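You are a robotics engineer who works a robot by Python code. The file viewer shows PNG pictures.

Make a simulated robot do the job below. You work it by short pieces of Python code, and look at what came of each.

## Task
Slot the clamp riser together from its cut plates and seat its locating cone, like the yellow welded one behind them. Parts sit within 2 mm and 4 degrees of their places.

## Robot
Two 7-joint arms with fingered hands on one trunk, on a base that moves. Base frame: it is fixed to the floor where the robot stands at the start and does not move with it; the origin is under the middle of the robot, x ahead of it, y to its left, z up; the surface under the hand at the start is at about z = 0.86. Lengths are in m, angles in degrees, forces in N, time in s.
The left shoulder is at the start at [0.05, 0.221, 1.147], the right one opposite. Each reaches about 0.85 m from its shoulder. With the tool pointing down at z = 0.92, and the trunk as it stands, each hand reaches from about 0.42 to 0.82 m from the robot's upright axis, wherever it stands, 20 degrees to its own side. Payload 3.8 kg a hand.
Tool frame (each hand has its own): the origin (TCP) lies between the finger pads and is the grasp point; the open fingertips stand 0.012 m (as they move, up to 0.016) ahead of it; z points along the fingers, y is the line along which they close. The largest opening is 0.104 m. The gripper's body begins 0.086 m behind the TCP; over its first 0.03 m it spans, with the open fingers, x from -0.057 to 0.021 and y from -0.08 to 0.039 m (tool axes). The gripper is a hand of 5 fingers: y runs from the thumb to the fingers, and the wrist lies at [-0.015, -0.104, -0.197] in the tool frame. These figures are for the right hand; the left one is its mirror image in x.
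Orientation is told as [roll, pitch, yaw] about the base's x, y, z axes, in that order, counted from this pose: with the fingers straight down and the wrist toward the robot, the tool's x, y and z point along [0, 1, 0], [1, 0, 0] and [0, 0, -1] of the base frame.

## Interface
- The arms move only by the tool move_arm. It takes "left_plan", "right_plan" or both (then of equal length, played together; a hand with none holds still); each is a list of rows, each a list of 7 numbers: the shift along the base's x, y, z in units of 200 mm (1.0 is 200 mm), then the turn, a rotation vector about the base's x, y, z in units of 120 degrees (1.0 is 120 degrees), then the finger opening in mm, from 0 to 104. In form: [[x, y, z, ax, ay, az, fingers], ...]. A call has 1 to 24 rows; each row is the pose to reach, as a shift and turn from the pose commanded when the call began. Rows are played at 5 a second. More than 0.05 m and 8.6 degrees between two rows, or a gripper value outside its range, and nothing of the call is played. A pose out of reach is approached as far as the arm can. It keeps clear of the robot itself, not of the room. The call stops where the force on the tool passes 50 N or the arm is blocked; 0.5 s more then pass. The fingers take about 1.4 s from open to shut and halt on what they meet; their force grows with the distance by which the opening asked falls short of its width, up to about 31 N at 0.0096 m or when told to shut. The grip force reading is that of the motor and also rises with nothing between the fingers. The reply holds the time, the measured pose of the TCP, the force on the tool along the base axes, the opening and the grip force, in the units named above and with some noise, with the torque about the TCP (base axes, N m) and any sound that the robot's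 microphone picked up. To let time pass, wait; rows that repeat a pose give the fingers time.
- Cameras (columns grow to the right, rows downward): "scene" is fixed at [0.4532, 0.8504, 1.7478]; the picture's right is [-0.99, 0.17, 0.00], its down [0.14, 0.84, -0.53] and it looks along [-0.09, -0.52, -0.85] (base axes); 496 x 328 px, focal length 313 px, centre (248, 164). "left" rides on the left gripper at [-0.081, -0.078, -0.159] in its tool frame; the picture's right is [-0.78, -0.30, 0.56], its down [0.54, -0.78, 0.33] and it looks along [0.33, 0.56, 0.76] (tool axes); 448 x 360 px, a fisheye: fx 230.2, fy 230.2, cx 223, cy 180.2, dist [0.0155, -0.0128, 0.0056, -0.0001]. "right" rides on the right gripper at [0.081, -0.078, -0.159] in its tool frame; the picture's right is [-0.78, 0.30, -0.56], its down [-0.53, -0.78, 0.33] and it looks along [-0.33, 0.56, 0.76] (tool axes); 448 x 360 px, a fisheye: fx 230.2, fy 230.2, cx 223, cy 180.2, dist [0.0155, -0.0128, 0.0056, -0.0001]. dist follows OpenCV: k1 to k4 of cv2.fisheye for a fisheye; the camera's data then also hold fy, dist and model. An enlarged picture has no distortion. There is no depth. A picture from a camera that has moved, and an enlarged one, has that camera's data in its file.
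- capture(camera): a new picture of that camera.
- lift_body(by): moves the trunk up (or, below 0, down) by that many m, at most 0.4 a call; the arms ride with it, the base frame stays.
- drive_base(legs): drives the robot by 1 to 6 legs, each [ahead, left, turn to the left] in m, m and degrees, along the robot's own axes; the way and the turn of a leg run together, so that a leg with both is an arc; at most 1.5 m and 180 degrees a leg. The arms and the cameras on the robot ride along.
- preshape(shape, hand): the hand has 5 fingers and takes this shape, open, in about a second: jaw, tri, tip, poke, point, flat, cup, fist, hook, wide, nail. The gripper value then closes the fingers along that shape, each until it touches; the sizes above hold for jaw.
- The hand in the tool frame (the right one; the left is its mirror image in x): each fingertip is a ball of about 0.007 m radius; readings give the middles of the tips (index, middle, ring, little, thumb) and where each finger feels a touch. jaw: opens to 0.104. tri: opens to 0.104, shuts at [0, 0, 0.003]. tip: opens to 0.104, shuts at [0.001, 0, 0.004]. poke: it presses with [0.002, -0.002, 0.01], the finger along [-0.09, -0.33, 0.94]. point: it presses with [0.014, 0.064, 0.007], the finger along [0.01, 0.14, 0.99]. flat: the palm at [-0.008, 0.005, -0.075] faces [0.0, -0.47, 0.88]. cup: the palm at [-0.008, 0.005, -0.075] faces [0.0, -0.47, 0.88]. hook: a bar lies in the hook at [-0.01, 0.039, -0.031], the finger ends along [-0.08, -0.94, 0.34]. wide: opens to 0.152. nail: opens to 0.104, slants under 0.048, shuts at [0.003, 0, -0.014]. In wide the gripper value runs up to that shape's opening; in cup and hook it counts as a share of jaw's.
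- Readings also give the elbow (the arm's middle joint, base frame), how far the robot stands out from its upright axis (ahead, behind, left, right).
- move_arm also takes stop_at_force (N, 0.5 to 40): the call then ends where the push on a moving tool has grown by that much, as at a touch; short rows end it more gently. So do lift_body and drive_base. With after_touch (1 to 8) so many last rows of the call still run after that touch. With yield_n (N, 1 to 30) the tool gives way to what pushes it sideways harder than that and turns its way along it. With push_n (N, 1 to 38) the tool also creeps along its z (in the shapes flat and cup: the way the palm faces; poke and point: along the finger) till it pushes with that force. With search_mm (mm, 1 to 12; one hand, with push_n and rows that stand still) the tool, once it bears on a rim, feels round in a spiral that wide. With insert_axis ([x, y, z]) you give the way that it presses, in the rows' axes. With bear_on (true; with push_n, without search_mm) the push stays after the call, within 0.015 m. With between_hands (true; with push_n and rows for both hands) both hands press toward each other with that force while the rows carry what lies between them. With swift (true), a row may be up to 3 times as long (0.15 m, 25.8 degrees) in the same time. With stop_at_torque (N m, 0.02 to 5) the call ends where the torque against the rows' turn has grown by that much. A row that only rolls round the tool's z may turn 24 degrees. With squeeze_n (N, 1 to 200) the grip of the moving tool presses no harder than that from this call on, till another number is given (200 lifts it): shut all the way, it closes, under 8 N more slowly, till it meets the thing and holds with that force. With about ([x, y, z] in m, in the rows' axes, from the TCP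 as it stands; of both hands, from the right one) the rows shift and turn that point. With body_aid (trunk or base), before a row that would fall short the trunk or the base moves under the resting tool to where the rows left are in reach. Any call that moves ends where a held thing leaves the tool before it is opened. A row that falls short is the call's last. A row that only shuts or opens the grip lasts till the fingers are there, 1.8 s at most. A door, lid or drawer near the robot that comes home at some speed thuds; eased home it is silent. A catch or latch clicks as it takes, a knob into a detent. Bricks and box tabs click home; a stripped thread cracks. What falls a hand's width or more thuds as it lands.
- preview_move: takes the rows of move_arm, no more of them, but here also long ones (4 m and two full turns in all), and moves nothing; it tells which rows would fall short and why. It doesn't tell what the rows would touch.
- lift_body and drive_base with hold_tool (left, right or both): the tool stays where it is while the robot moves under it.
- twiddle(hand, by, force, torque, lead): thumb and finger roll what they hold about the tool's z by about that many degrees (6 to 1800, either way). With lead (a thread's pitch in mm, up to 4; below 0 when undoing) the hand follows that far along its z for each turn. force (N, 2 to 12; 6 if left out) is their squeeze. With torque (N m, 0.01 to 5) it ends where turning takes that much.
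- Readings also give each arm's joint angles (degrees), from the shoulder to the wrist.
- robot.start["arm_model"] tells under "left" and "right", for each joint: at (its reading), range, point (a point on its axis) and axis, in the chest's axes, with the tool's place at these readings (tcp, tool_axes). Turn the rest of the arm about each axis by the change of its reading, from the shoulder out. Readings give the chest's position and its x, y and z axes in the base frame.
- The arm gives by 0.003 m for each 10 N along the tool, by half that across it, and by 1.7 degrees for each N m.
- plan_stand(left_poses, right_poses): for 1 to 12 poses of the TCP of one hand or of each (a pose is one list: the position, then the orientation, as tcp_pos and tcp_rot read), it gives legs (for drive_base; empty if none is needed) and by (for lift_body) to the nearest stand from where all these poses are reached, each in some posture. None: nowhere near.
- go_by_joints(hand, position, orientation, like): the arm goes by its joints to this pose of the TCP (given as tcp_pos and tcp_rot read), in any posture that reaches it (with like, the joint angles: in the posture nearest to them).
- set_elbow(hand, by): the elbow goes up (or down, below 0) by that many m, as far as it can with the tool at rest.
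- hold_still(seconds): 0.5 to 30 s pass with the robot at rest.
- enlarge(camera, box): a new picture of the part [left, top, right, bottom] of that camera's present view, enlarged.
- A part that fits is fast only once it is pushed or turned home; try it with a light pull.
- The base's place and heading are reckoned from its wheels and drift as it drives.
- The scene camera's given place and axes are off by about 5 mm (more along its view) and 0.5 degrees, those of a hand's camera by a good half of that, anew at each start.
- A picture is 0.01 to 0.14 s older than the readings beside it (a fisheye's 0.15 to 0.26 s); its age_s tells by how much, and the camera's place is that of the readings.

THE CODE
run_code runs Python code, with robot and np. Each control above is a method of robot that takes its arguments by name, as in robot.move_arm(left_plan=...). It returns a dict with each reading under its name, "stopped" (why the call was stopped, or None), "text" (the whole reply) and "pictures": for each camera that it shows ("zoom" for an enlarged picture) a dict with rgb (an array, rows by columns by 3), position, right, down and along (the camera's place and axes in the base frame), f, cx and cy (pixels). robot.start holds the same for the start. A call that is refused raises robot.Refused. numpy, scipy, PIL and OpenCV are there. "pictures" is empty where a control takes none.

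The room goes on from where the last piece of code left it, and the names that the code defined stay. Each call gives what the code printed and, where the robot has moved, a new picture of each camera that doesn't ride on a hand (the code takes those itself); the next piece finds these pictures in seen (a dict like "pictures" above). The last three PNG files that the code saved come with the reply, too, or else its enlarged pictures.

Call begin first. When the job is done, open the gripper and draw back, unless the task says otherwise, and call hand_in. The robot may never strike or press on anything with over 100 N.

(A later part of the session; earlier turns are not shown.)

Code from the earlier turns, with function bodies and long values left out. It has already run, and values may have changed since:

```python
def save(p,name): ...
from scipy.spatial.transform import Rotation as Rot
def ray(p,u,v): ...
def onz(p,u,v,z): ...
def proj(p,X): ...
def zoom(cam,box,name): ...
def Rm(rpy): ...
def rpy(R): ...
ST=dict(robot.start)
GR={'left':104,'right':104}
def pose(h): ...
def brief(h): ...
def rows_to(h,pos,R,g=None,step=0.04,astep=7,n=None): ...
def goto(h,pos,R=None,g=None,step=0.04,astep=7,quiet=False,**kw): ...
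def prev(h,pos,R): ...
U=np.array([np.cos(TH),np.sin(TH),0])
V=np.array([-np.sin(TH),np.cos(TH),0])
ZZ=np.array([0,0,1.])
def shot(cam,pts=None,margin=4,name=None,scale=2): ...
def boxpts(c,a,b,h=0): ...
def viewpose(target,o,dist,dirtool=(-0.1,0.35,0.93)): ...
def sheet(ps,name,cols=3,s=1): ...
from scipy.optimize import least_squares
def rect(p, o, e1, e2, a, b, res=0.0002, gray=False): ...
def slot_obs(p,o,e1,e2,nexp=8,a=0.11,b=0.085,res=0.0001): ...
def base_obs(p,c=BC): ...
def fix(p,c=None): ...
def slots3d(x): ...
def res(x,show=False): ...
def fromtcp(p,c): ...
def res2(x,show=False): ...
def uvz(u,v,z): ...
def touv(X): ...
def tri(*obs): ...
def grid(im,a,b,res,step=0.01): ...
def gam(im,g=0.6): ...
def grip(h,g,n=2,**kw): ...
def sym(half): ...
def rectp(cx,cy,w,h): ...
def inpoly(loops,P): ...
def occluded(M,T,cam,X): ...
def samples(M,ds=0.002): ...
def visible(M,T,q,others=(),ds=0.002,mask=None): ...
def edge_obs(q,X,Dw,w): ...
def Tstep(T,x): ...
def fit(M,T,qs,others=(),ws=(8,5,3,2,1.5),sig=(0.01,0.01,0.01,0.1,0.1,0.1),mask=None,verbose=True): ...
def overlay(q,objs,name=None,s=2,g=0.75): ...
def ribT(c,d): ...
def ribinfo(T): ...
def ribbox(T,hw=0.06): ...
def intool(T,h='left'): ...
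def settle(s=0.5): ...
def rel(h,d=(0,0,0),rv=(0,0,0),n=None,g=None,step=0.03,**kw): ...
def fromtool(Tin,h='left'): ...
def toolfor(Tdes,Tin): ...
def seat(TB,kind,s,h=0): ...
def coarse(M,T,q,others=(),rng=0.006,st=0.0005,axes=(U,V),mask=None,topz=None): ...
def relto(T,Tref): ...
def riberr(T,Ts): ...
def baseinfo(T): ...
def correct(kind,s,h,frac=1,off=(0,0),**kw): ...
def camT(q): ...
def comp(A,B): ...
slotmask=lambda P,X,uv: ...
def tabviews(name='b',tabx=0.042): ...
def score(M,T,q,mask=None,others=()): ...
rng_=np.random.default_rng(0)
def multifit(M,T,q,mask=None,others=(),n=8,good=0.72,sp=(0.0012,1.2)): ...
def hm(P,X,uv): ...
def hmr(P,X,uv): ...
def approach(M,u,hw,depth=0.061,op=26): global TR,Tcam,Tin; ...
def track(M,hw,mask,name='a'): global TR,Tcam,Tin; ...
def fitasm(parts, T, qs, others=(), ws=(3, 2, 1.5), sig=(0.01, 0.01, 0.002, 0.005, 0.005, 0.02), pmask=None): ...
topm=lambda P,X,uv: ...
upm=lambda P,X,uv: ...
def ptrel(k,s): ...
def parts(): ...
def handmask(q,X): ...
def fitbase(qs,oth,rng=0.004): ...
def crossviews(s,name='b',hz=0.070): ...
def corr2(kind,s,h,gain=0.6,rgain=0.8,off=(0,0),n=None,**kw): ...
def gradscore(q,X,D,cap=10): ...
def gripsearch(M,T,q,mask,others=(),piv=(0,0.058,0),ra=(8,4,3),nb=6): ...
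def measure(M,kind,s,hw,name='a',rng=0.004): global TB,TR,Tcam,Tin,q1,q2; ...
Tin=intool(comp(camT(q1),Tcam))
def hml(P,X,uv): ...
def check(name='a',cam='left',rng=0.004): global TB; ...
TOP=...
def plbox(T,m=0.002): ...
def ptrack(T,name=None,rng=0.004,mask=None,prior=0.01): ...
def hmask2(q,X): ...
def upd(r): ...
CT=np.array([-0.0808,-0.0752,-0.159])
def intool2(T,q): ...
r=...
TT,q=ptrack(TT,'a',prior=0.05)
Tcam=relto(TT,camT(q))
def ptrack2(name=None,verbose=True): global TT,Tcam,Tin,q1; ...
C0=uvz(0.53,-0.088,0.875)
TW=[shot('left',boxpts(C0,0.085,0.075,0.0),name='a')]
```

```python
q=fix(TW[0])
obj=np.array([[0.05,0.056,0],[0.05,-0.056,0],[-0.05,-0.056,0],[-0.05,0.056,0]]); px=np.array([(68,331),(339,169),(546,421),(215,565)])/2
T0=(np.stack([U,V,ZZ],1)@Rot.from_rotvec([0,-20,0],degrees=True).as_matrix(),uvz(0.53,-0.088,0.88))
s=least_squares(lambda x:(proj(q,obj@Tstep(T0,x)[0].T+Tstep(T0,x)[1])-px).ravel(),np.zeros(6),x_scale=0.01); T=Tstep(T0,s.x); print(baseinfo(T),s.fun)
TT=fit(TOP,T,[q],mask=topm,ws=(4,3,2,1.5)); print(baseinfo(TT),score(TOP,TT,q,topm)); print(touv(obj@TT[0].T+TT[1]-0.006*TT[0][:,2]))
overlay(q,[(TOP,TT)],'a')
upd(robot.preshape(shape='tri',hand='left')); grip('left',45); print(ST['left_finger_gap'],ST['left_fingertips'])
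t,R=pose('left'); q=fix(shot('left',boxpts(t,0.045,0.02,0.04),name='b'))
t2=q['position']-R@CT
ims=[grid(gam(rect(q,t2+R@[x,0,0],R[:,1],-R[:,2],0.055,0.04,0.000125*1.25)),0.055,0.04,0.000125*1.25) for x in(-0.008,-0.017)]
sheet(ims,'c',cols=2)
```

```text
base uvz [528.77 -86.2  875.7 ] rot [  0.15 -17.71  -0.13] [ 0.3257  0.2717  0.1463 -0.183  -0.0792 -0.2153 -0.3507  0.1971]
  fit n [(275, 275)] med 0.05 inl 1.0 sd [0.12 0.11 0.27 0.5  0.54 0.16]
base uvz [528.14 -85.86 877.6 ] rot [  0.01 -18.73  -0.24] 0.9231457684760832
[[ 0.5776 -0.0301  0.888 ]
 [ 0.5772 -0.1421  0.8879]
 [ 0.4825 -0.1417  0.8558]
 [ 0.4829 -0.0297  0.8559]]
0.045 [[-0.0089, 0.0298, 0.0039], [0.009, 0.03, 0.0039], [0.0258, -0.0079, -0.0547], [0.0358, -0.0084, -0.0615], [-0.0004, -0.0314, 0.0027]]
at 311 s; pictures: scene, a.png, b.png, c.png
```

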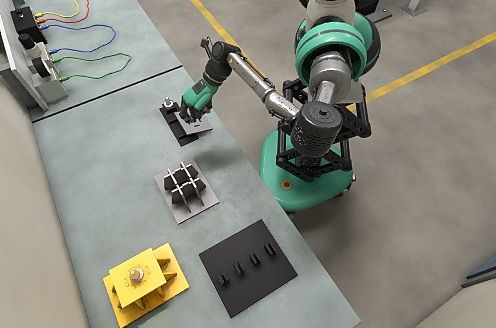

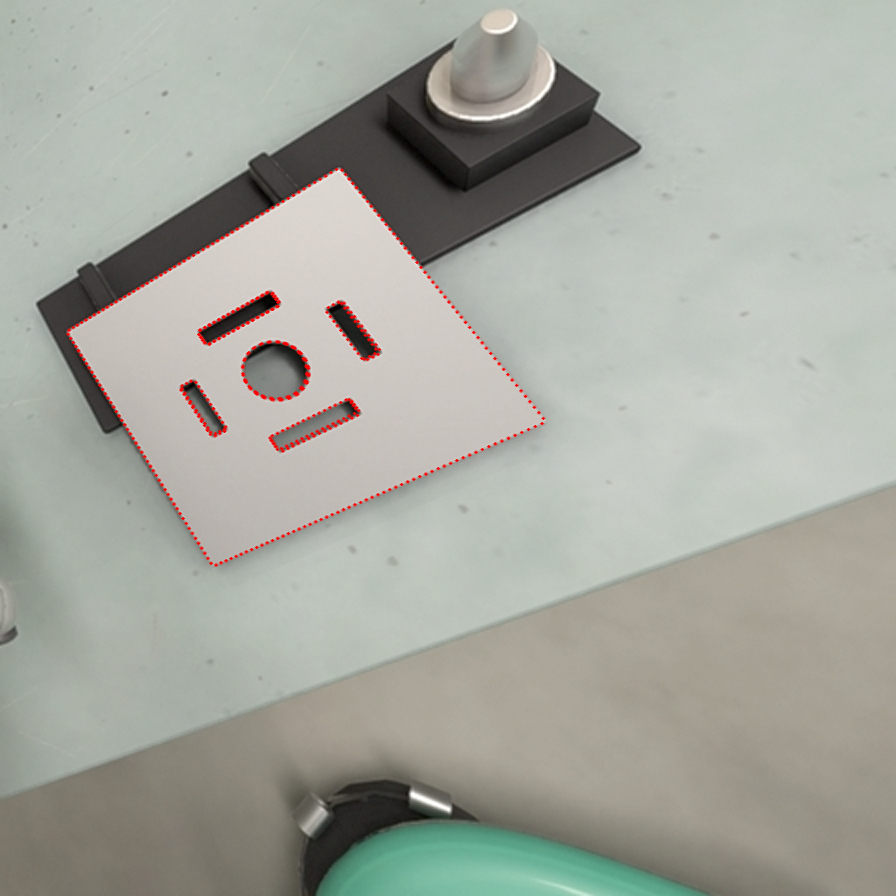

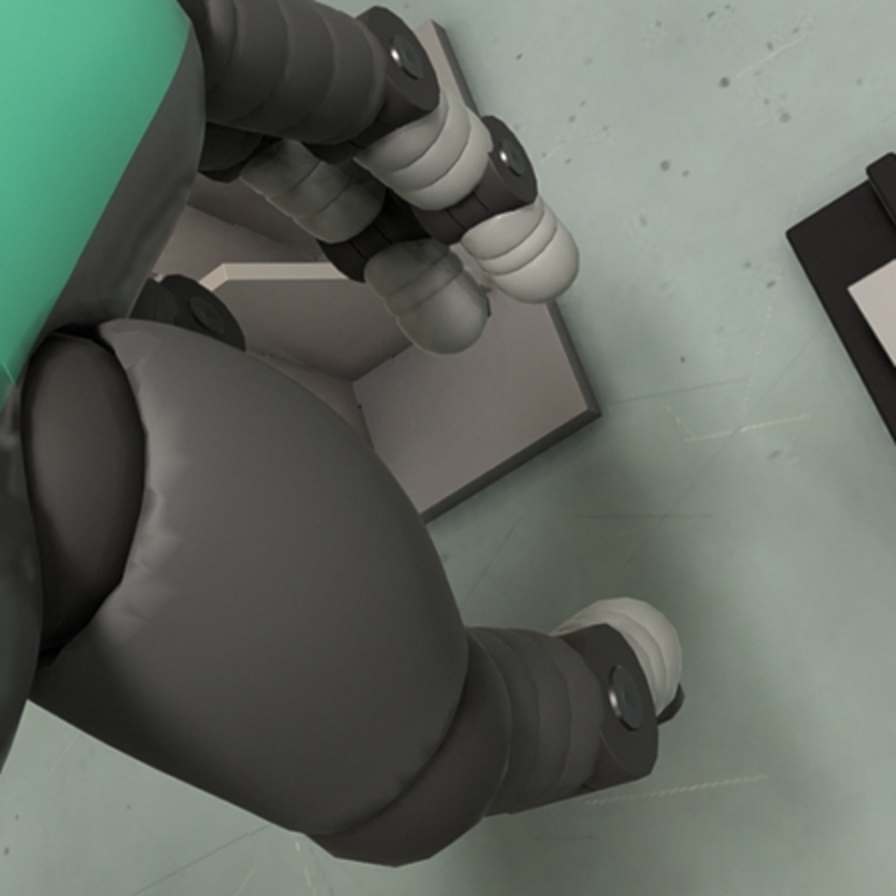

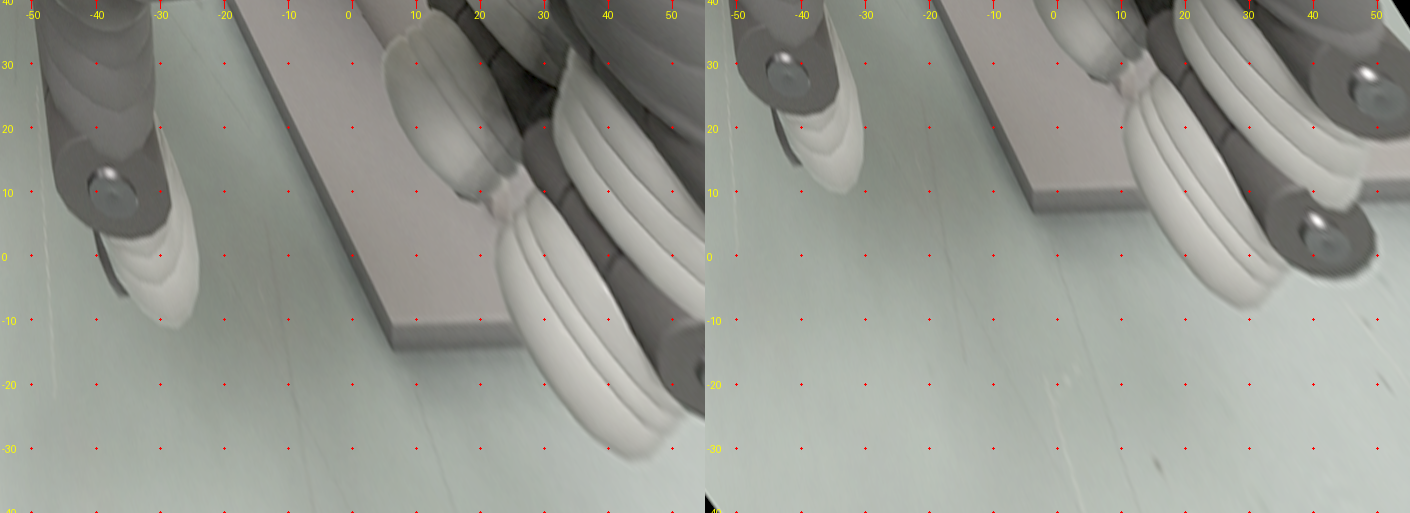

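```python
RPT=np.array([[0,1,0],[1,0,0],[0,0,-1.]])
Rin_des=Rot.from_rotvec([3,0,0],degrees=True).as_matrix()@RPT   # plate axes in tool
print(Rin_des@[0.05,0,0])
def toolfor_plate(TT,dz,yh=-0.0315):
    R=TT[0]@Rin_des.T; c=np.array([0,yh,-0.0014+dz]); return TT[1]-R@c,R
P,R=toolfor_plate(TT,0.05); print(touv(P),rpy(R),prev('left',P,R).split('\n')[0])
goto('left',P+0.03*ZZ,R,step=0.02,astep=5); goto('left',P,R,step=0.02,stop_at_force=3); settle(); print(ST['left_joint angles'])
print(prev('left',*toolfor_plate(TT,0)).split('\n')[0])
shot('left',None,name='b')
q=fix(shot('left',plbox(TT,0.004))); overlay(q,[(TOP,TT)],'a');
```

```text
[0.     0.0499 0.0026]
[ 0.5394 -0.086   0.9344] [  0.0556 -21.7326  20.9494] every row is in reach
left t 312.9 pos [0.5339, 0.115, 0.9659] rot [-0.2, -22.0, 20.9] F [0.1, 0.8, 0.2] T [0.0, -0.01, 0.0] gap 0.0455 gf 0.1 stopped None
left t 314.6 pos [0.5351, 0.1149, 0.9322] rot [-0.1, -21.7, 20.8] F [1.0, 0.7, -0.1] T [-0.01, 0.0, -0.01] gap 0.0455 gf 0.1 stopped None
[-46.9, 133.5, 39.0, 132.6, 39.2, -88.1, 128.0]
every row is in reach
at 315 s; pictures: scene, b.png, a.png
```

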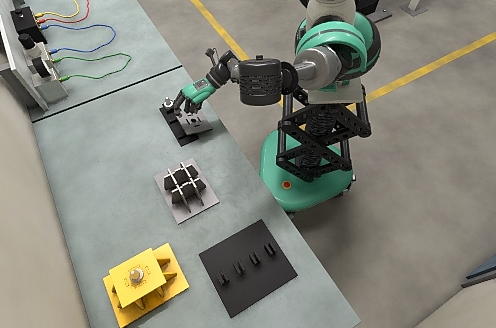

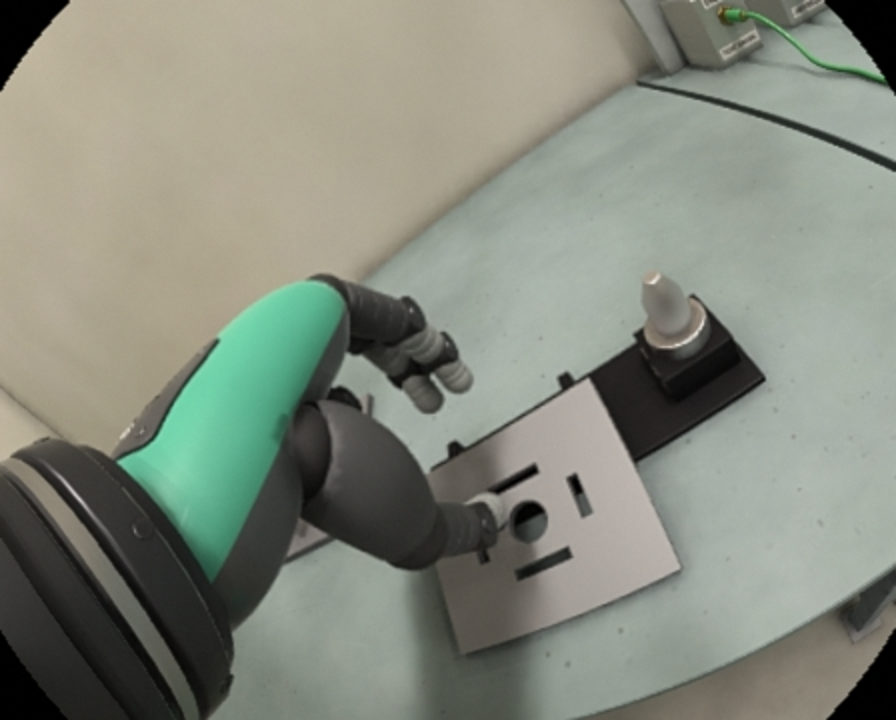

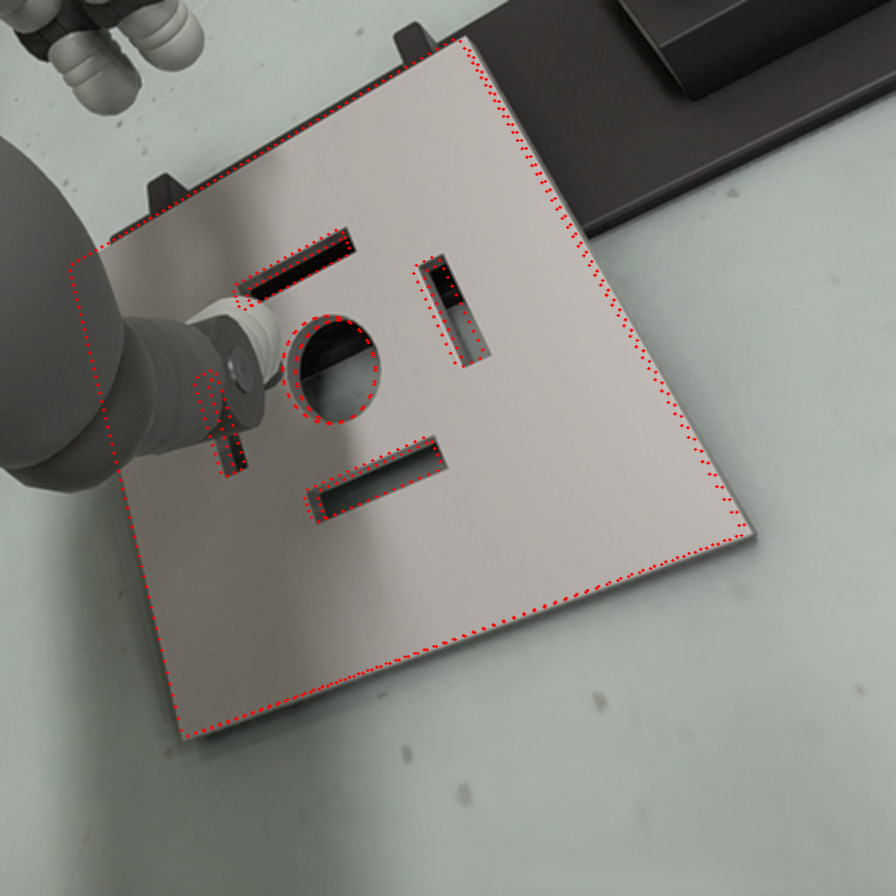

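```python
HP2=np.array([(0,120),(160,133),(212,146),(240,185),(238,199),(215,211),(198,196),(184,192),(187,200),(217,233),(224,244),(245,238),(258,252),(254,271),(222,282),(205,289),(150,264),(120,310),(120,360),(0,360)],float)
def ptrack(T,name=None,rng=0.004,prior=0.02):
    q=fix(shot('left',plbox(T,0.004))); mk=lambda P,X,uv:(P[:,2]>-1e-6)&(hmask2(q,X))
    T=coarse(TOP,T,q,rng=rng,mask=mk,axes=(T[0][:,0],T[0][:,1])); T=fit(TOP,T,[q],mask=mk,ws=(5,3,2,1.5),sig=(0.01,0.01,0.005,prior,prior,0.03),verbose=False)
    T=fit(TOP,T,[q],mask=lambda P,X,uv:hmask2(q,X),ws=(2,1.5),verbose=False)
    print(baseinfo(T),'score %.2f'%score(TOP,T,q,mk),'in tool',(intool2(T,q)*1000).round(1),Rot.from_matrix(intool(T)[0]@RPT).as_rotvec(degrees=True).round(2))
    if name: overlay(q,[(TOP,T)],name)
    return T,q
for dz,g in((0.022,1),(0.0145,0.9),(0.0145,0.5)):
    TT,q=ptrack(TT); e=intool2(TT,q)-[0,-0.0315,dz]; t,R=pose('left')
    if np.abs(e).max()<0.0007: break
    r=rel('left',R@(e*[0.7,0.7,g]),n=5,stop_at_force=3); print(r['stopped']); settle()
TT,q=ptrack(TT,'a'); print(ST['left_fingertips'],ST.get('left_touch'))
```

```text
base uvz [527.09 -87.39 878.7 ] rot [  0.08 -17.25  -0.22] score 0.89 in tool [ -0.5 -32.1  43.7] [ 4.55  0.37 -0.15]
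None
base uvz [528.66 -86.87 878.52] rot [ -0.09 -17.08  -0.23] score 0.84 in tool [  0.5 -30.2  22.3] [ 4.72  0.21 -0.18]
None
base uvz [527.88 -87.   879.04] rot [ -0.09 -17.15  -0.24] score 0.84 in tool [ -1.3 -31.3  16. ] [ 4.65  0.2  -0.17]
None
base uvz [528.01 -87.33 879.07] rot [ -0.05 -17.03  -0.33] score 0.84 in tool [  0.5 -31.8  15.3] [ 4.77  0.22 -0.08]
[[-0.0089, 0.0298, 0.0039], [0.009, 0.03, 0.0039], [0.0258, -0.0079, -0.0547], [0.0358, -0.0084, -0.0615], [-0.0004, -0.0314, 0.0027]] None
at 321 s; pictures: scene, a.png
```

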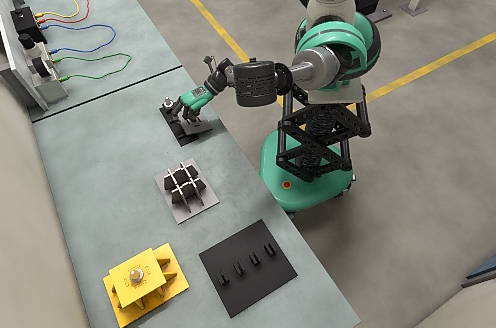

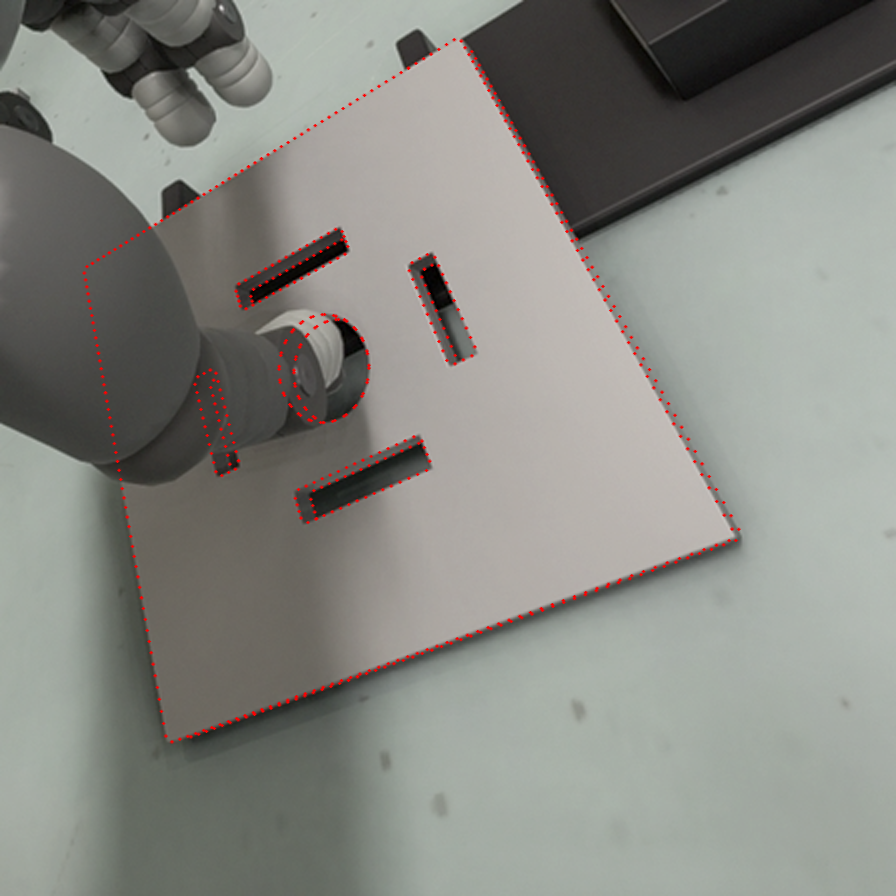

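```python
rel('left',[0,0,0],1.7*V,n=2); settle()
for dz,g in((0.005,1),(-0.0014,0.85),(-0.0014,0.6)):
    TT,q=ptrack(TT); e=intool2(TT,q)-[0,-0.0315,dz]; t,R=pose('left')
    if np.abs(e).max()<0.0007: break
    r=rel('left',R@(e*[0.6,0.6,g]),n=5,stop_at_force=2.5); print(r['stopped']); settle(); print(ST['left_mean force'],ST.get('left_touch'))
    if r['stopped']: break
TT,q=ptrack(TT,'a'); print(ST['left_fingertips'],ST.get('left_touch'),ST['left_joint angles'])
```

```text
base uvz [528.28 -86.47 878.44] rot [  0.19 -17.22  -0.24] score 0.85 in tool [  0.3 -30.8  16.4] [ 2.78 -0.05  0.27]
None
[0.29, 0.17, 0.02] None
base uvz [527.98 -87.36 877.77] rot [ -0.05 -17.15  -0.2 ] score 0.89 in tool [ -1.  -31.6   5.3] [ 2.85 -0.29  0.19]
None
[-0.19, 0.6, 0.16] [None, None, None, None, [-0.0072, -0.0319, 0.0004]]
base uvz [528.45 -87.23 877.97] rot [ -0.11 -17.18  -0.33] score 0.88 in tool [ -0.2 -30.8  -0.5] [ 2.82 -0.37  0.31]
None
[-0.05, 0.29, -0.02] None
base uvz [527.65 -86.67 879.49] rot [ -0.04 -17.22  -0.24] score 0.88 in tool [ -0.3 -31.3  -2. ] [ 2.78 -0.28  0.23]
[[-0.0089, 0.0298, 0.0039], [0.009, 0.03, 0.0039], [0.0258, -0.0079, -0.0547], [0.0358, -0.0084, -0.0615], [-0.0008, -0.0301, 0.0033]] None [-53.1, 135.2, 37.3, 126.8, 35.9, -83.9, 130.1]
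at 328 s; pictures: scene, a.png
```

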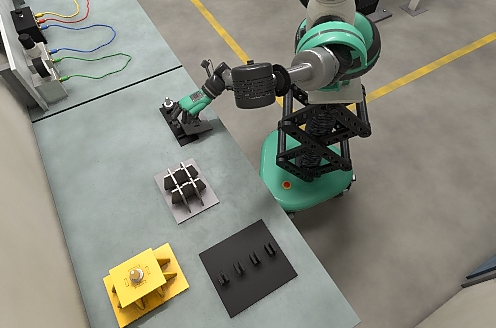

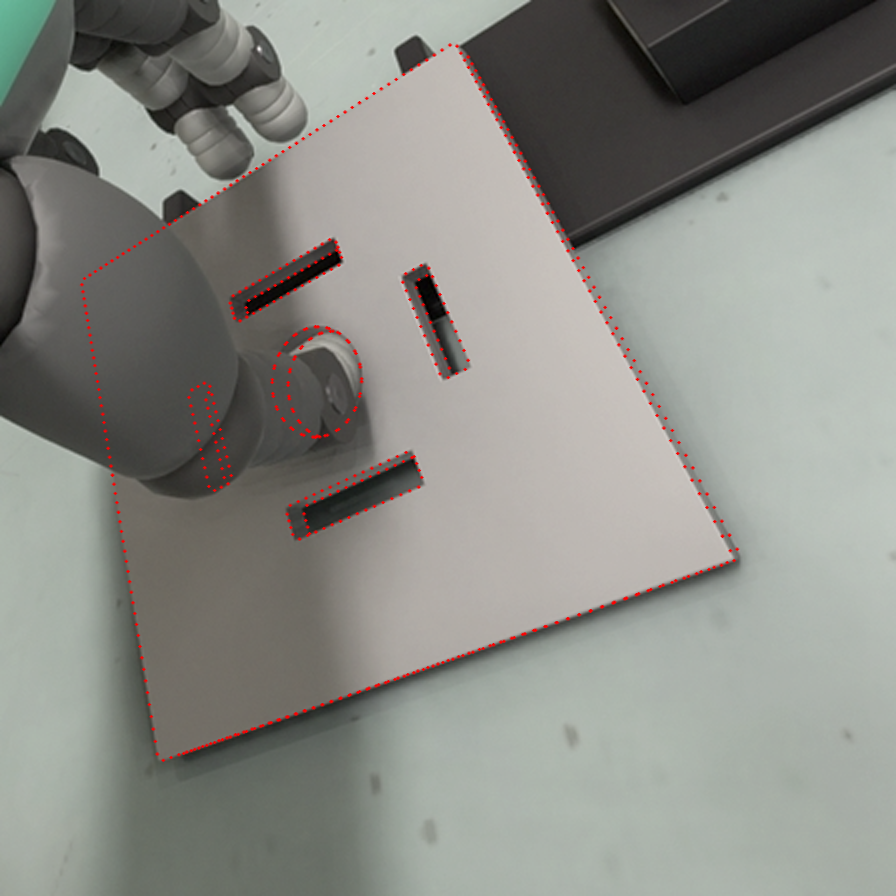

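```python
rel('left',0.001*V,n=1); settle()
grip('left',38,n=3); settle(); print(ST['left_mean force'],ST['left_gripper_force'],ST['left_fingertips'],ST.get('left_touch')); TT,q=ptrack(TT)
GR['left']=24; upd(robot.move_arm(left_plan=[[0,0,0,0,0,0,g] for g in (34,30,26,24,24)])); settle(); brief('left')
print(ST['left_mean force'],ST['left_fingertips'],ST.get('left_touch'))
TT,q=ptrack(TT,'a',prior=0.05)
```

```text
[-0.41, -0.31, 0.32] 0.1 [[-0.0093, 0.0257, 0.0039], [0.0089, 0.0264, 0.0029], [0.0238, -0.007, -0.0552], [0.0358, -0.0084, -0.0615], [0.0002, -0.0284, 0.0027]] [None, None, None, None, [-0.0004, -0.0218, 0.0025]]
base uvz [528.33 -86.61 879.57] rot [  0.01 -17.42  -0.2 ] score 0.88 in tool [ -0.3 -30.6  -1.7] [ 2.58 -0.22  0.2 ]
left t 332.5 pos [0.55, 0.1214, 0.889] rot [0.1, -19.9, 21.1] F [-1.6, -0.4, -0.1] T [0.02, -0.01, -0.01] gap 0.0308 gf 21.3 stopped None
[-0.76, 0.0, -0.15] [[-0.0068, 0.0238, 0.0038], [0.0083, 0.0238, 0.0031], [0.0247, -0.0036, -0.0654], [0.0365, -0.0058, -0.0708], [0.0005, -0.0248, 0.0029]] [[-0.0085, 0.0189, 0.0037], [0.0074, 0.0204, 0.0033], None, None, [0.0002, -0.0205, 0.0024]]
base uvz [528.39 -86.78 879.67] rot [ -0.01 -17.44  -0.28] score 0.88 in tool [  0.  -30.3  -2.1] [ 2.45 -0.13  0.18]
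at 332 s; pictures: scene, a.png
```

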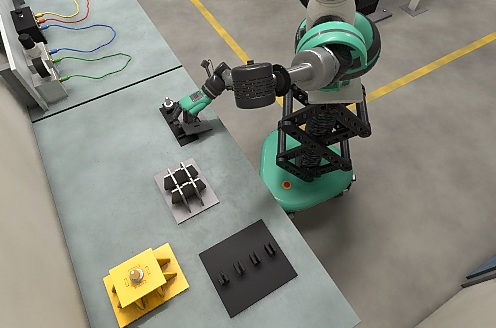

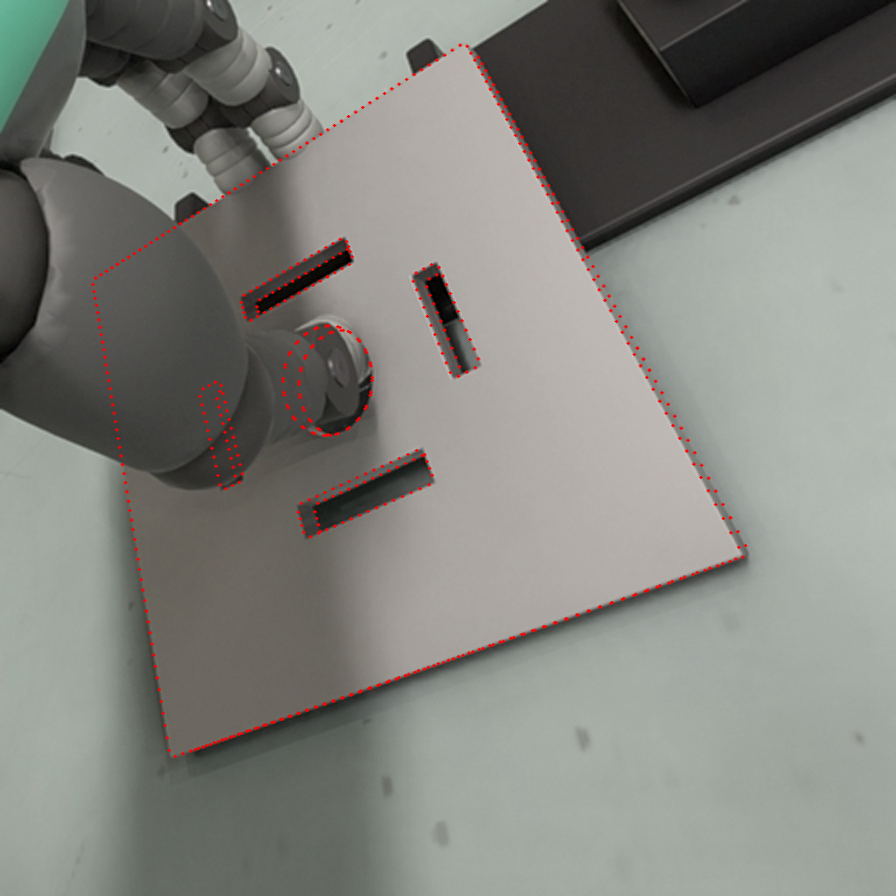

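```python
grip('left',18,n=3); settle(); brief('left'); print(ST.get('left_touch')); TT,q=ptrack(TT,prior=0.05); Tcam=relto(TT,camT(q)); Tin=intool(TT)
def ptrack2(name=None,verbose=True):
    global Tcam,TT,Tin,q1
    q=fix(shot('left',plbox(fromtool(Tin),0.005))); T=comp(camT(q),Tcam)
    mk=lambda P,X,uv:(P[:,2]>-1e-6)&(hmask2(q,X)); mk2=lambda P,X,uv:hmask2(q,X)
    best=None
    for k in range(10):
        T1=T if k==0 else Tstep(T,np.r_[rng_.normal(size=3)*0.001,np.radians(rng_.normal(size=3)*2)])
        if k: T1=coarse(TOP,T1,q,rng=0.002,mask=mk)
        T1=fit(TOP,T1,[q],mask=mk,ws=(7,5,3,2,1.5) if k else (5,3,2,1.5),verbose=False); T1=fit(TOP,T1,[q],mask=mk2,ws=(2,1.5),verbose=False); s=score(TOP,T1,q,mk)
        if best is None or s>best[0]: best=(s,T1)
        if s>0.8: break
    s,TT=best; q1=q
    if s>0.55: Tcam=relto(TT,camT(q)); Tin=intool(TT)
    else: print('BAD FIT')
    if verbose: print('top',baseinfo(TT),'score %.2f'%s,'in tool',(intool2(TT,q)*1000).round(1),Rot.from_matrix(intool(TT)[0]@RPT).as_rotvec(degrees=True).round(2))
    if name: overlay(q,[(TOP,TT)],name)
    return s
for k in range(3):
    rel('left',0.0025*ZZ,n=3); settle(); print(ST['stopped'],ST['left_mean force'],ST['left_gripper_force'],ST.get('left_touch')); s=ptrack2('a')
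    if s<0.6 or ST['left_gripper_force']<10: break
```

```text
left t 333.8 pos [0.55, 0.1215, 0.8889] rot [0.1, -19.8, 21.4] F [-0.6, -0.2, 0.6] T [-0.03, 0.03, 0.03] gap 0.0294 gf 31.4 stopped None
[[-0.0094, 0.0193, 0.0044], [0.0083, 0.0201, 0.0036], None, None, [0.0005, -0.02, 0.0033]]
base uvz [528.49 -86.7  879.7 ] rot [ -0.04 -17.43  -0.25] score 0.87 in tool [ -0.5 -29.6  -2. ] [ 2.37 -0.25  0.43]
None [-0.14, -0.16, -2.4] 30.9 [[-0.0092, 0.0195, 0.0038], [0.008, 0.0188, 0.0042], None, None, [0.0008, -0.0199, 0.003]]
top base uvz [529.93 -86.17 879.01] rot [  0.14 -18.04  -0.08] score 0.89 in tool [ -0.4 -29.7  -1.5] [ 1.76 -0.04  0.3 ]
None [-0.4, -0.14, -4.9] 31.1 [[-0.008, 0.019, 0.0033], [0.008, 0.0188, 0.0036], None, None, [0.0003, -0.0206, 0.0036]]
top base uvz [530.48 -88.15 880.88] rot [ -0.05 -19.86  -0.19] score 0.88 in tool [ -0.5 -30.8  -0.3] [ 0.24 -0.18  0.17]
None [0.01, 0.1, -4.85] 31.0 [[-0.0089, 0.019, 0.0044], [0.0085, 0.0188, 0.0026], None, None, [-0.0001, -0.0218, 0.0027]]
top base uvz [528.87 -86.13 883.74] rot [ -0.48 -20.1   -0.14] score 0.86 in tool [ -0.1 -31.3  -0.3] [ 0.1  -0.6   0.05]
at 338 s; pictures: scene, a.png
```

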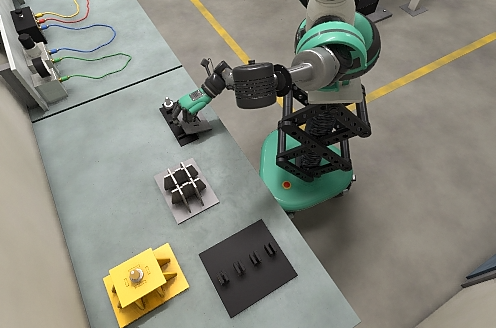

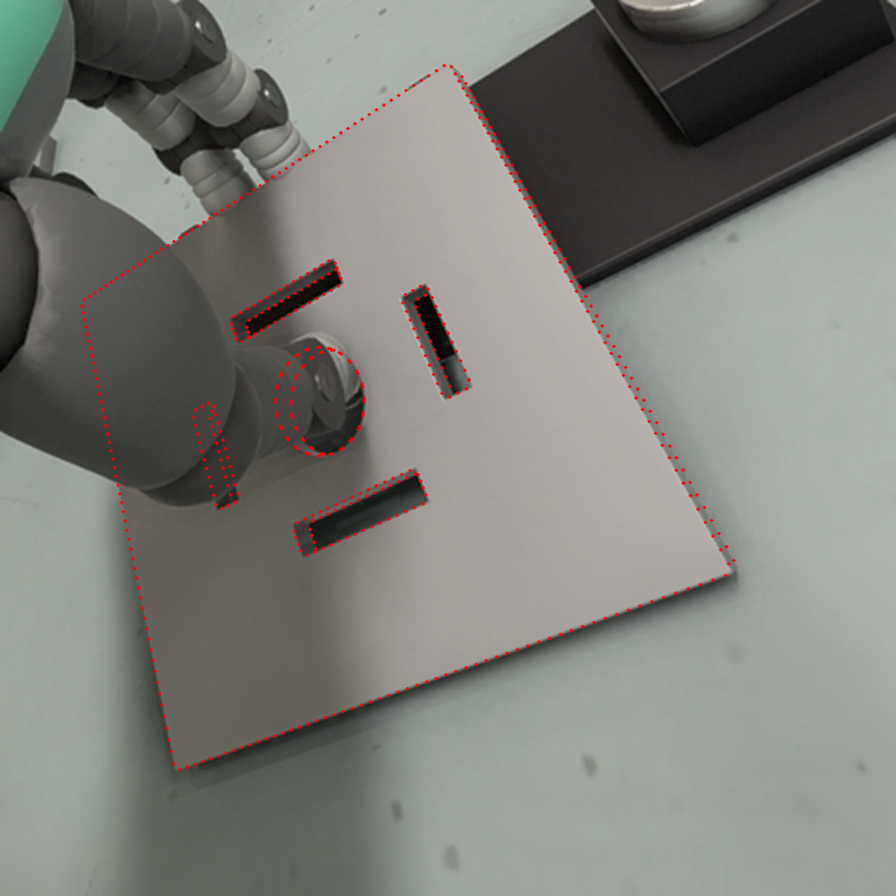

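```python
for k in range(2):
    settle(2.5); print(ST['left_mean force'],ST['left_gripper_force'],ST.get('left_touch')); s=ptrack2('a')
```

```text
[0.01, -0.04, -4.75] 30.0 [[-0.0093, 0.0186, 0.0038], [0.0072, 0.0194, 0.0039], None, None, [-0.0004, -0.02, 0.0027]]
top base uvz [529.05 -85.41 883.7 ] rot [ -1.92 -19.55  -1.23] score 0.88 in tool [  0.6 -31.1  -0.3] [ 0.65 -2.19  0.87]
[-0.02, 0.15, -4.89] 29.6 [[-0.0089, 0.0184, 0.0049], [0.0083, 0.0193, 0.004], None, None, [-0.0002, -0.0215, 0.0025]]
top base uvz [528.92 -85.62 883.61] rot [ -1.96 -19.65  -1.08] score 0.89 in tool [  0.5 -31.2  -0.2] [ 0.55 -2.21  0.72]
at 343 s; pictures: scene, a.png
```

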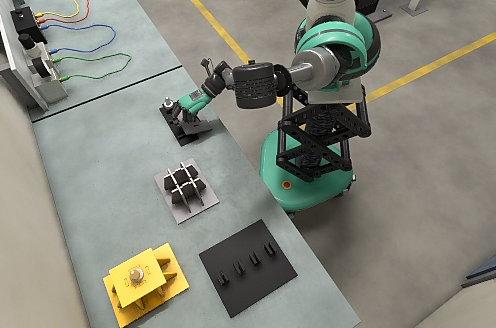

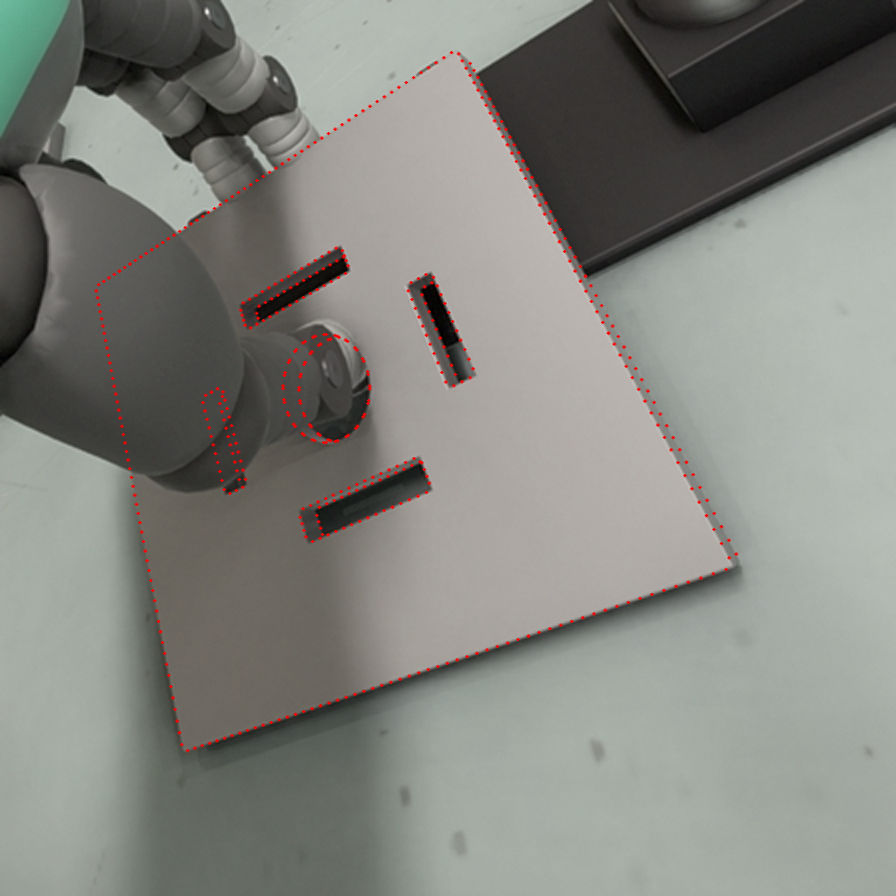

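```python
def smooth(h,pos,R,n,**kw):
    p0,Ra=pose(h); d=np.array(pos)-p0; rv=Rot.from_matrix(R@Ra.T).as_rotvec(degrees=True)
    f=0.5-0.5*np.cos(np.pi*np.arange(1,n+1)/n)
    r=upd(robot.move_arm(**{h+'_plan':[list(d*a/0.2)+list(rv*a/120)+[GR[h]] for a in f]},**kw)); 
    if r['stopped']: print('STOP',r['stopped'])
    return r
t,R=pose('left'); smooth('left',t+0.02*ZZ,R,5)
RUV=np.stack([U,V,ZZ],1)
P,R=toolfor((RUV,uvz(0.572,-0.08,0.912)),Tin); print(touv(P),rpy(R))
smooth('left',P,R,10); settle(); brief('left'); print(ST['left_mean force'],ST.get('left_touch')); ptrack2('a')
```

```text
[ 0.6036 -0.0798  0.9138] [ 2.21   -0.5637 21.9065]
left t 346.9 pos [0.5923, 0.1451, 0.913] rot [2.1, -0.4, 21.7] F [0.3, 0.5, -5.0] T [0.08, -0.16, 0.03] gap 0.0271 gf 30.2 stopped None
[-0.02, 0.25, -4.46] [[-0.0096, 0.0191, 0.004], [0.0088, 0.0188, 0.0041], None, None, [-0.001, -0.0211, 0.0025]]
top base uvz [573.66 -80.45 910.87] rot [-1.21 -0.73  1.63] score 0.85 in tool [ -1.9 -31.3   0.6] [-0.31 -3.31 -1.15]
at 347 s; pictures: scene, a.png
```

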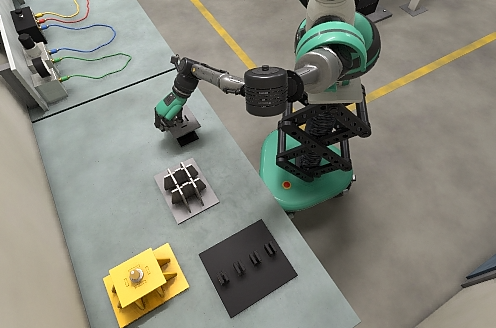

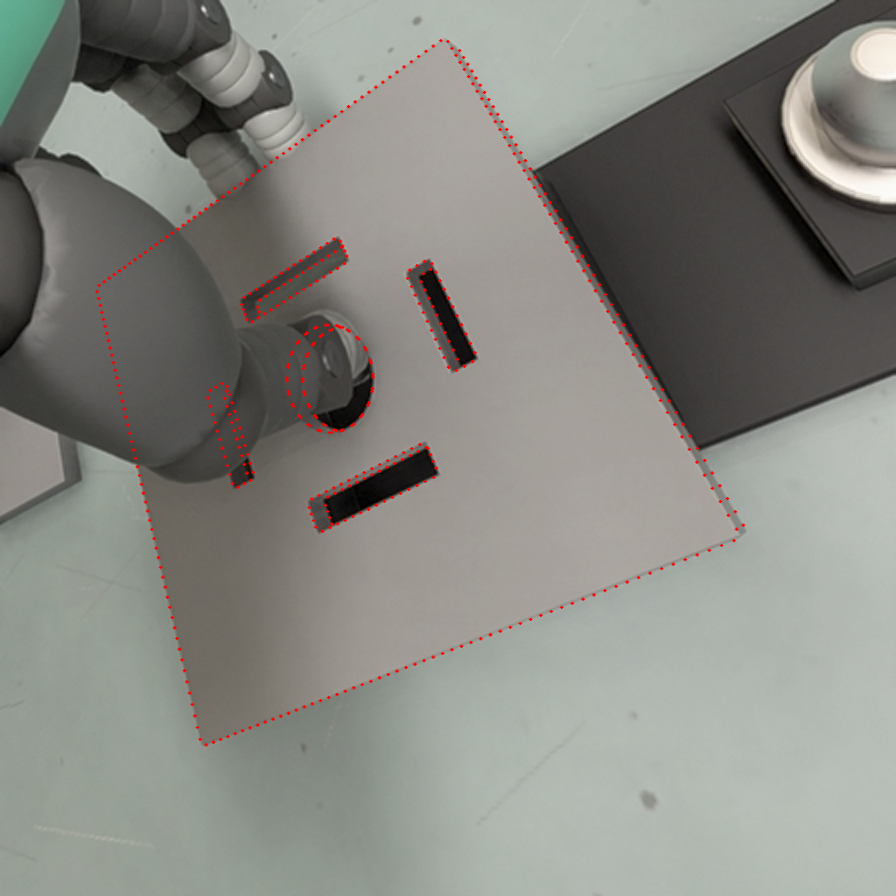

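```python
TB=(RUV@Rot.from_rotvec([0,0,0.1],degrees=True).as_matrix(),uvz(0.667,0.140,0.866))
P,R=toolfor((TB[0],TB[1]+0.094*ZZ),Tin); p0,Ra=pose('left'); d=P-p0; rv=Rot.from_matrix(R@Ra.T).as_rotvec(degrees=True)
n=22; rows=[]
for i in range(1,n+1):
    a=0.5-0.5*np.cos(np.pi*min(1,i/9)); b=0.5-0.5*np.cos(np.pi*max(0,(i-4)/18)); 
    rows.append(list(np.r_[d[:2]*b,d[2]*a+0.005*np.sin(np.pi*i/n)]/0.2)+list(rv*b/120)+[GR['left']])
print(robot.preview_move(left_plan=rows)['text'].split('\n')[0])
r=upd(robot.move_arm(left_plan=rows)); print(r['stopped']); settle(); brief('left'); print(ST['left_mean force'],ST.get('left_touch'))
def mtop(name='a',rng=0.004):
    global TB,q2
    s=ptrack2(verbose=True)
    q2=fix(shot('left',np.r_[boxpts(TB[1],0.07,0.095,0.0),plbox(TT)],margin=1))
    TB,sb=fitbase([q1,q2],[(TOP,TT)],rng)
    R,t=relto(TT,comp(TB,(np.eye(3),np.array([0,0,0.076])))); rv=Rot.from_matrix(R).as_rotvec(degrees=True)
    print('  ',baseinfo(TB),'%.2f'%sb,'| rel underside',((t+R@[0,0,-0.006]+[0,0,0.006])*1000).round(2),'rot',rv.round(2))
    if name:
        objs=[(TOP,TT)]+[(m,comp(TB,tr)) for m,tr,_ in parts()]
        sheet([overlay(q1,objs,s=1.6),overlay(q2,objs,s=1.6)],name,cols=2)
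    return R,t
HANDPOLY=HP2
mtop(rng=0.006);
```

```text
every row is in reach
None
left t 352.4 pos [0.6, 0.3811, 0.9632] rot [3.6, 0.3, 20.0] F [0.3, 0.1, -4.7] T [0.04, -0.1, 0.04] gap 0.0271 gf 29.5 stopped None
[0.05, 0.28, -4.5] [[-0.0089, 0.0187, 0.0042], [0.0078, 0.0196, 0.004], None, None, [-0.0013, -0.02, 0.0026]]
top base uvz [666.62 138.5  960.21] rot [ 0.46 -0.58 -1.01] score 0.89 in tool [ -0.4 -30.8   0.9] [-0.87 -3.13 -0.22]
   base uvz [664.7  139.49 865.86] rot [ 0.23 -0.26  0.27] 0.78 | rel underside [ 2.39 -0.6  18.34] rot [ 0.23 -0.32 -1.29]
at 352 s; pictures: scene, a.png
```

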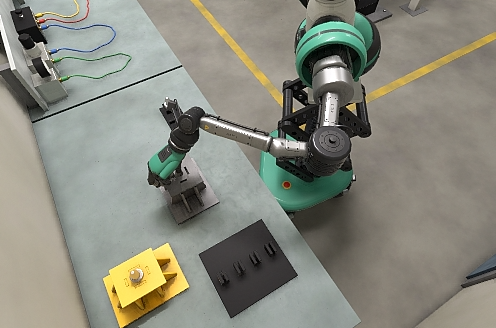

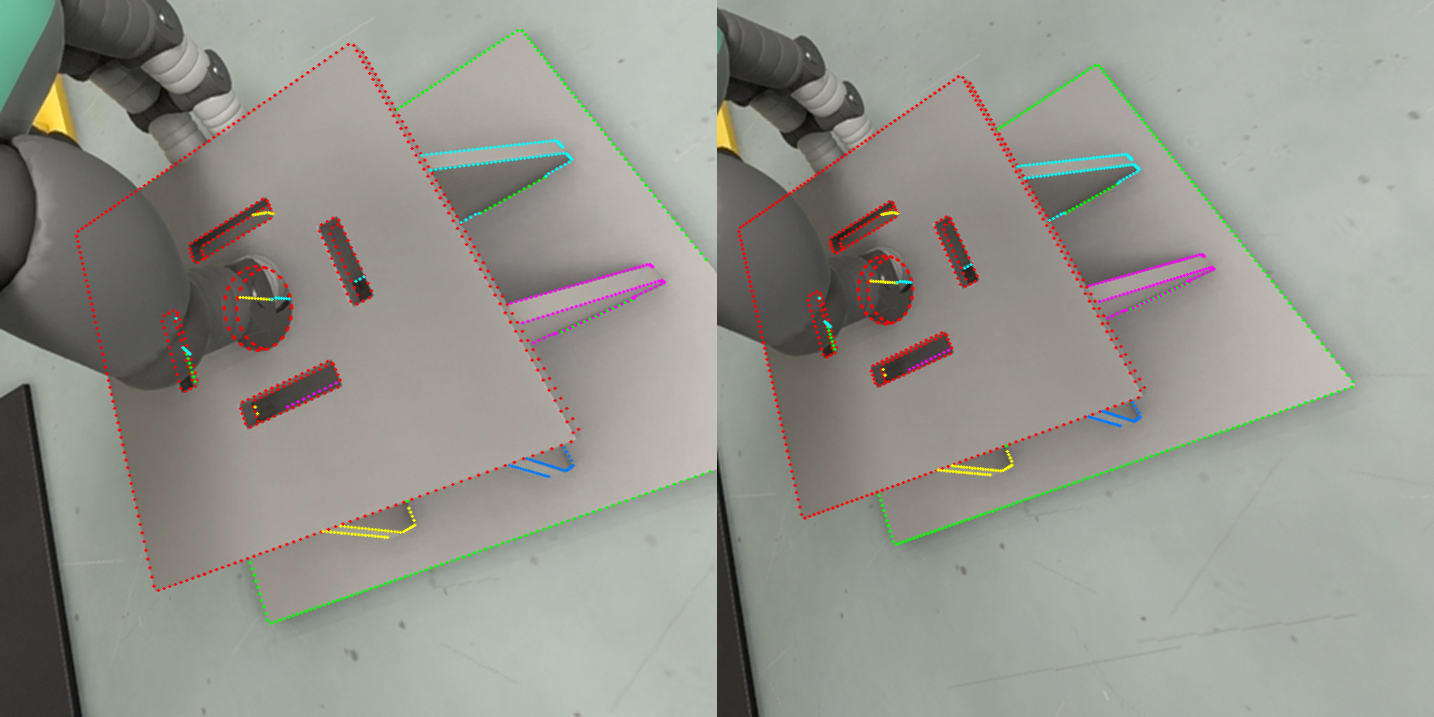

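```python
def ctop(h,gain=0.6,rgain=0.8,off=(0,0),n=None,**kw):
    Td=comp(TB,(np.eye(3),np.array([off[0],off[1],0.076+h])))
    rv=Rot.from_matrix(Td[0]@TT[0].T).as_rotvec(degrees=True)*rgain
    e=(Td[1]-TT[1])*[gain,gain,1]; t,_=pose('left')
    d=e+(Rot.from_rotvec(rv,degrees=True).apply(t-TT[1])-(t-TT[1]))
    if n is None: n=max(2,int(np.ceil(np.linalg.norm(d)/0.003)))
    r=rel('left',d,rv,n=n,**kw); st=r['stopped']; settle()
    print('  moved',(touv(e)*1000).round(2),rv.round(2),'stopped',st,'F',touv(ST['left_mean force']).round(2)); return st
def slotviews(name='b'):
    ims=[]
    for c in([-0.022,0,0],[0,-0.028,0],[0.022,0,0]):
        ims.append(gam(shot('left',boxpts(TT[1]+TT[0]@c,0.012,0.012,0.0),margin=3)['rgb'],0.7))
    sheet(ims,name,cols=3,s=1.1)
ctop(0.010,gain=0.75,stop_at_force=3); mtop(None)
ctop(0.0075,stop_at_force=3); mtop(); slotviews()
```

```text
moved [-1.74  0.48 -8.35] [-0.27  0.17  1.03] stopped None F [-0.15 -0.1  -4.9 ]
top base uvz [665.07 139.63 952.67] rot [ 0.22 -0.34 -0.04] score 0.89 in tool [ -0.3 -30.5   0.8] [-0.94 -3.08 -0.08]
   base uvz [665.52 140.12 865.43] rot [ 0.1  -0.2   0.26] 0.76 | rel underside [-0.14 -0.32 11.25] rot [ 0.11 -0.15 -0.3 ]
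  moved [ 0.1   0.2  -3.75] [-0.13  0.08  0.24] stopped None F [-0.22 -0.1  -5.38]
top base uvz [665.21 139.06 947.71] rot [-0.16 -0.18  0.52] score 0.88 in tool [ -0.3 -31.2   1.1] [-0.68 -3.06 -0.14]
   base uvz [665.7  140.15 865.06] rot [ 0.18 -0.2   0.31] 0.77 | rel underside [-0.21 -0.87  6.65] rot [-0.34  0.02  0.21]
at 355 s; pictures: scene, a.png, b.png
```

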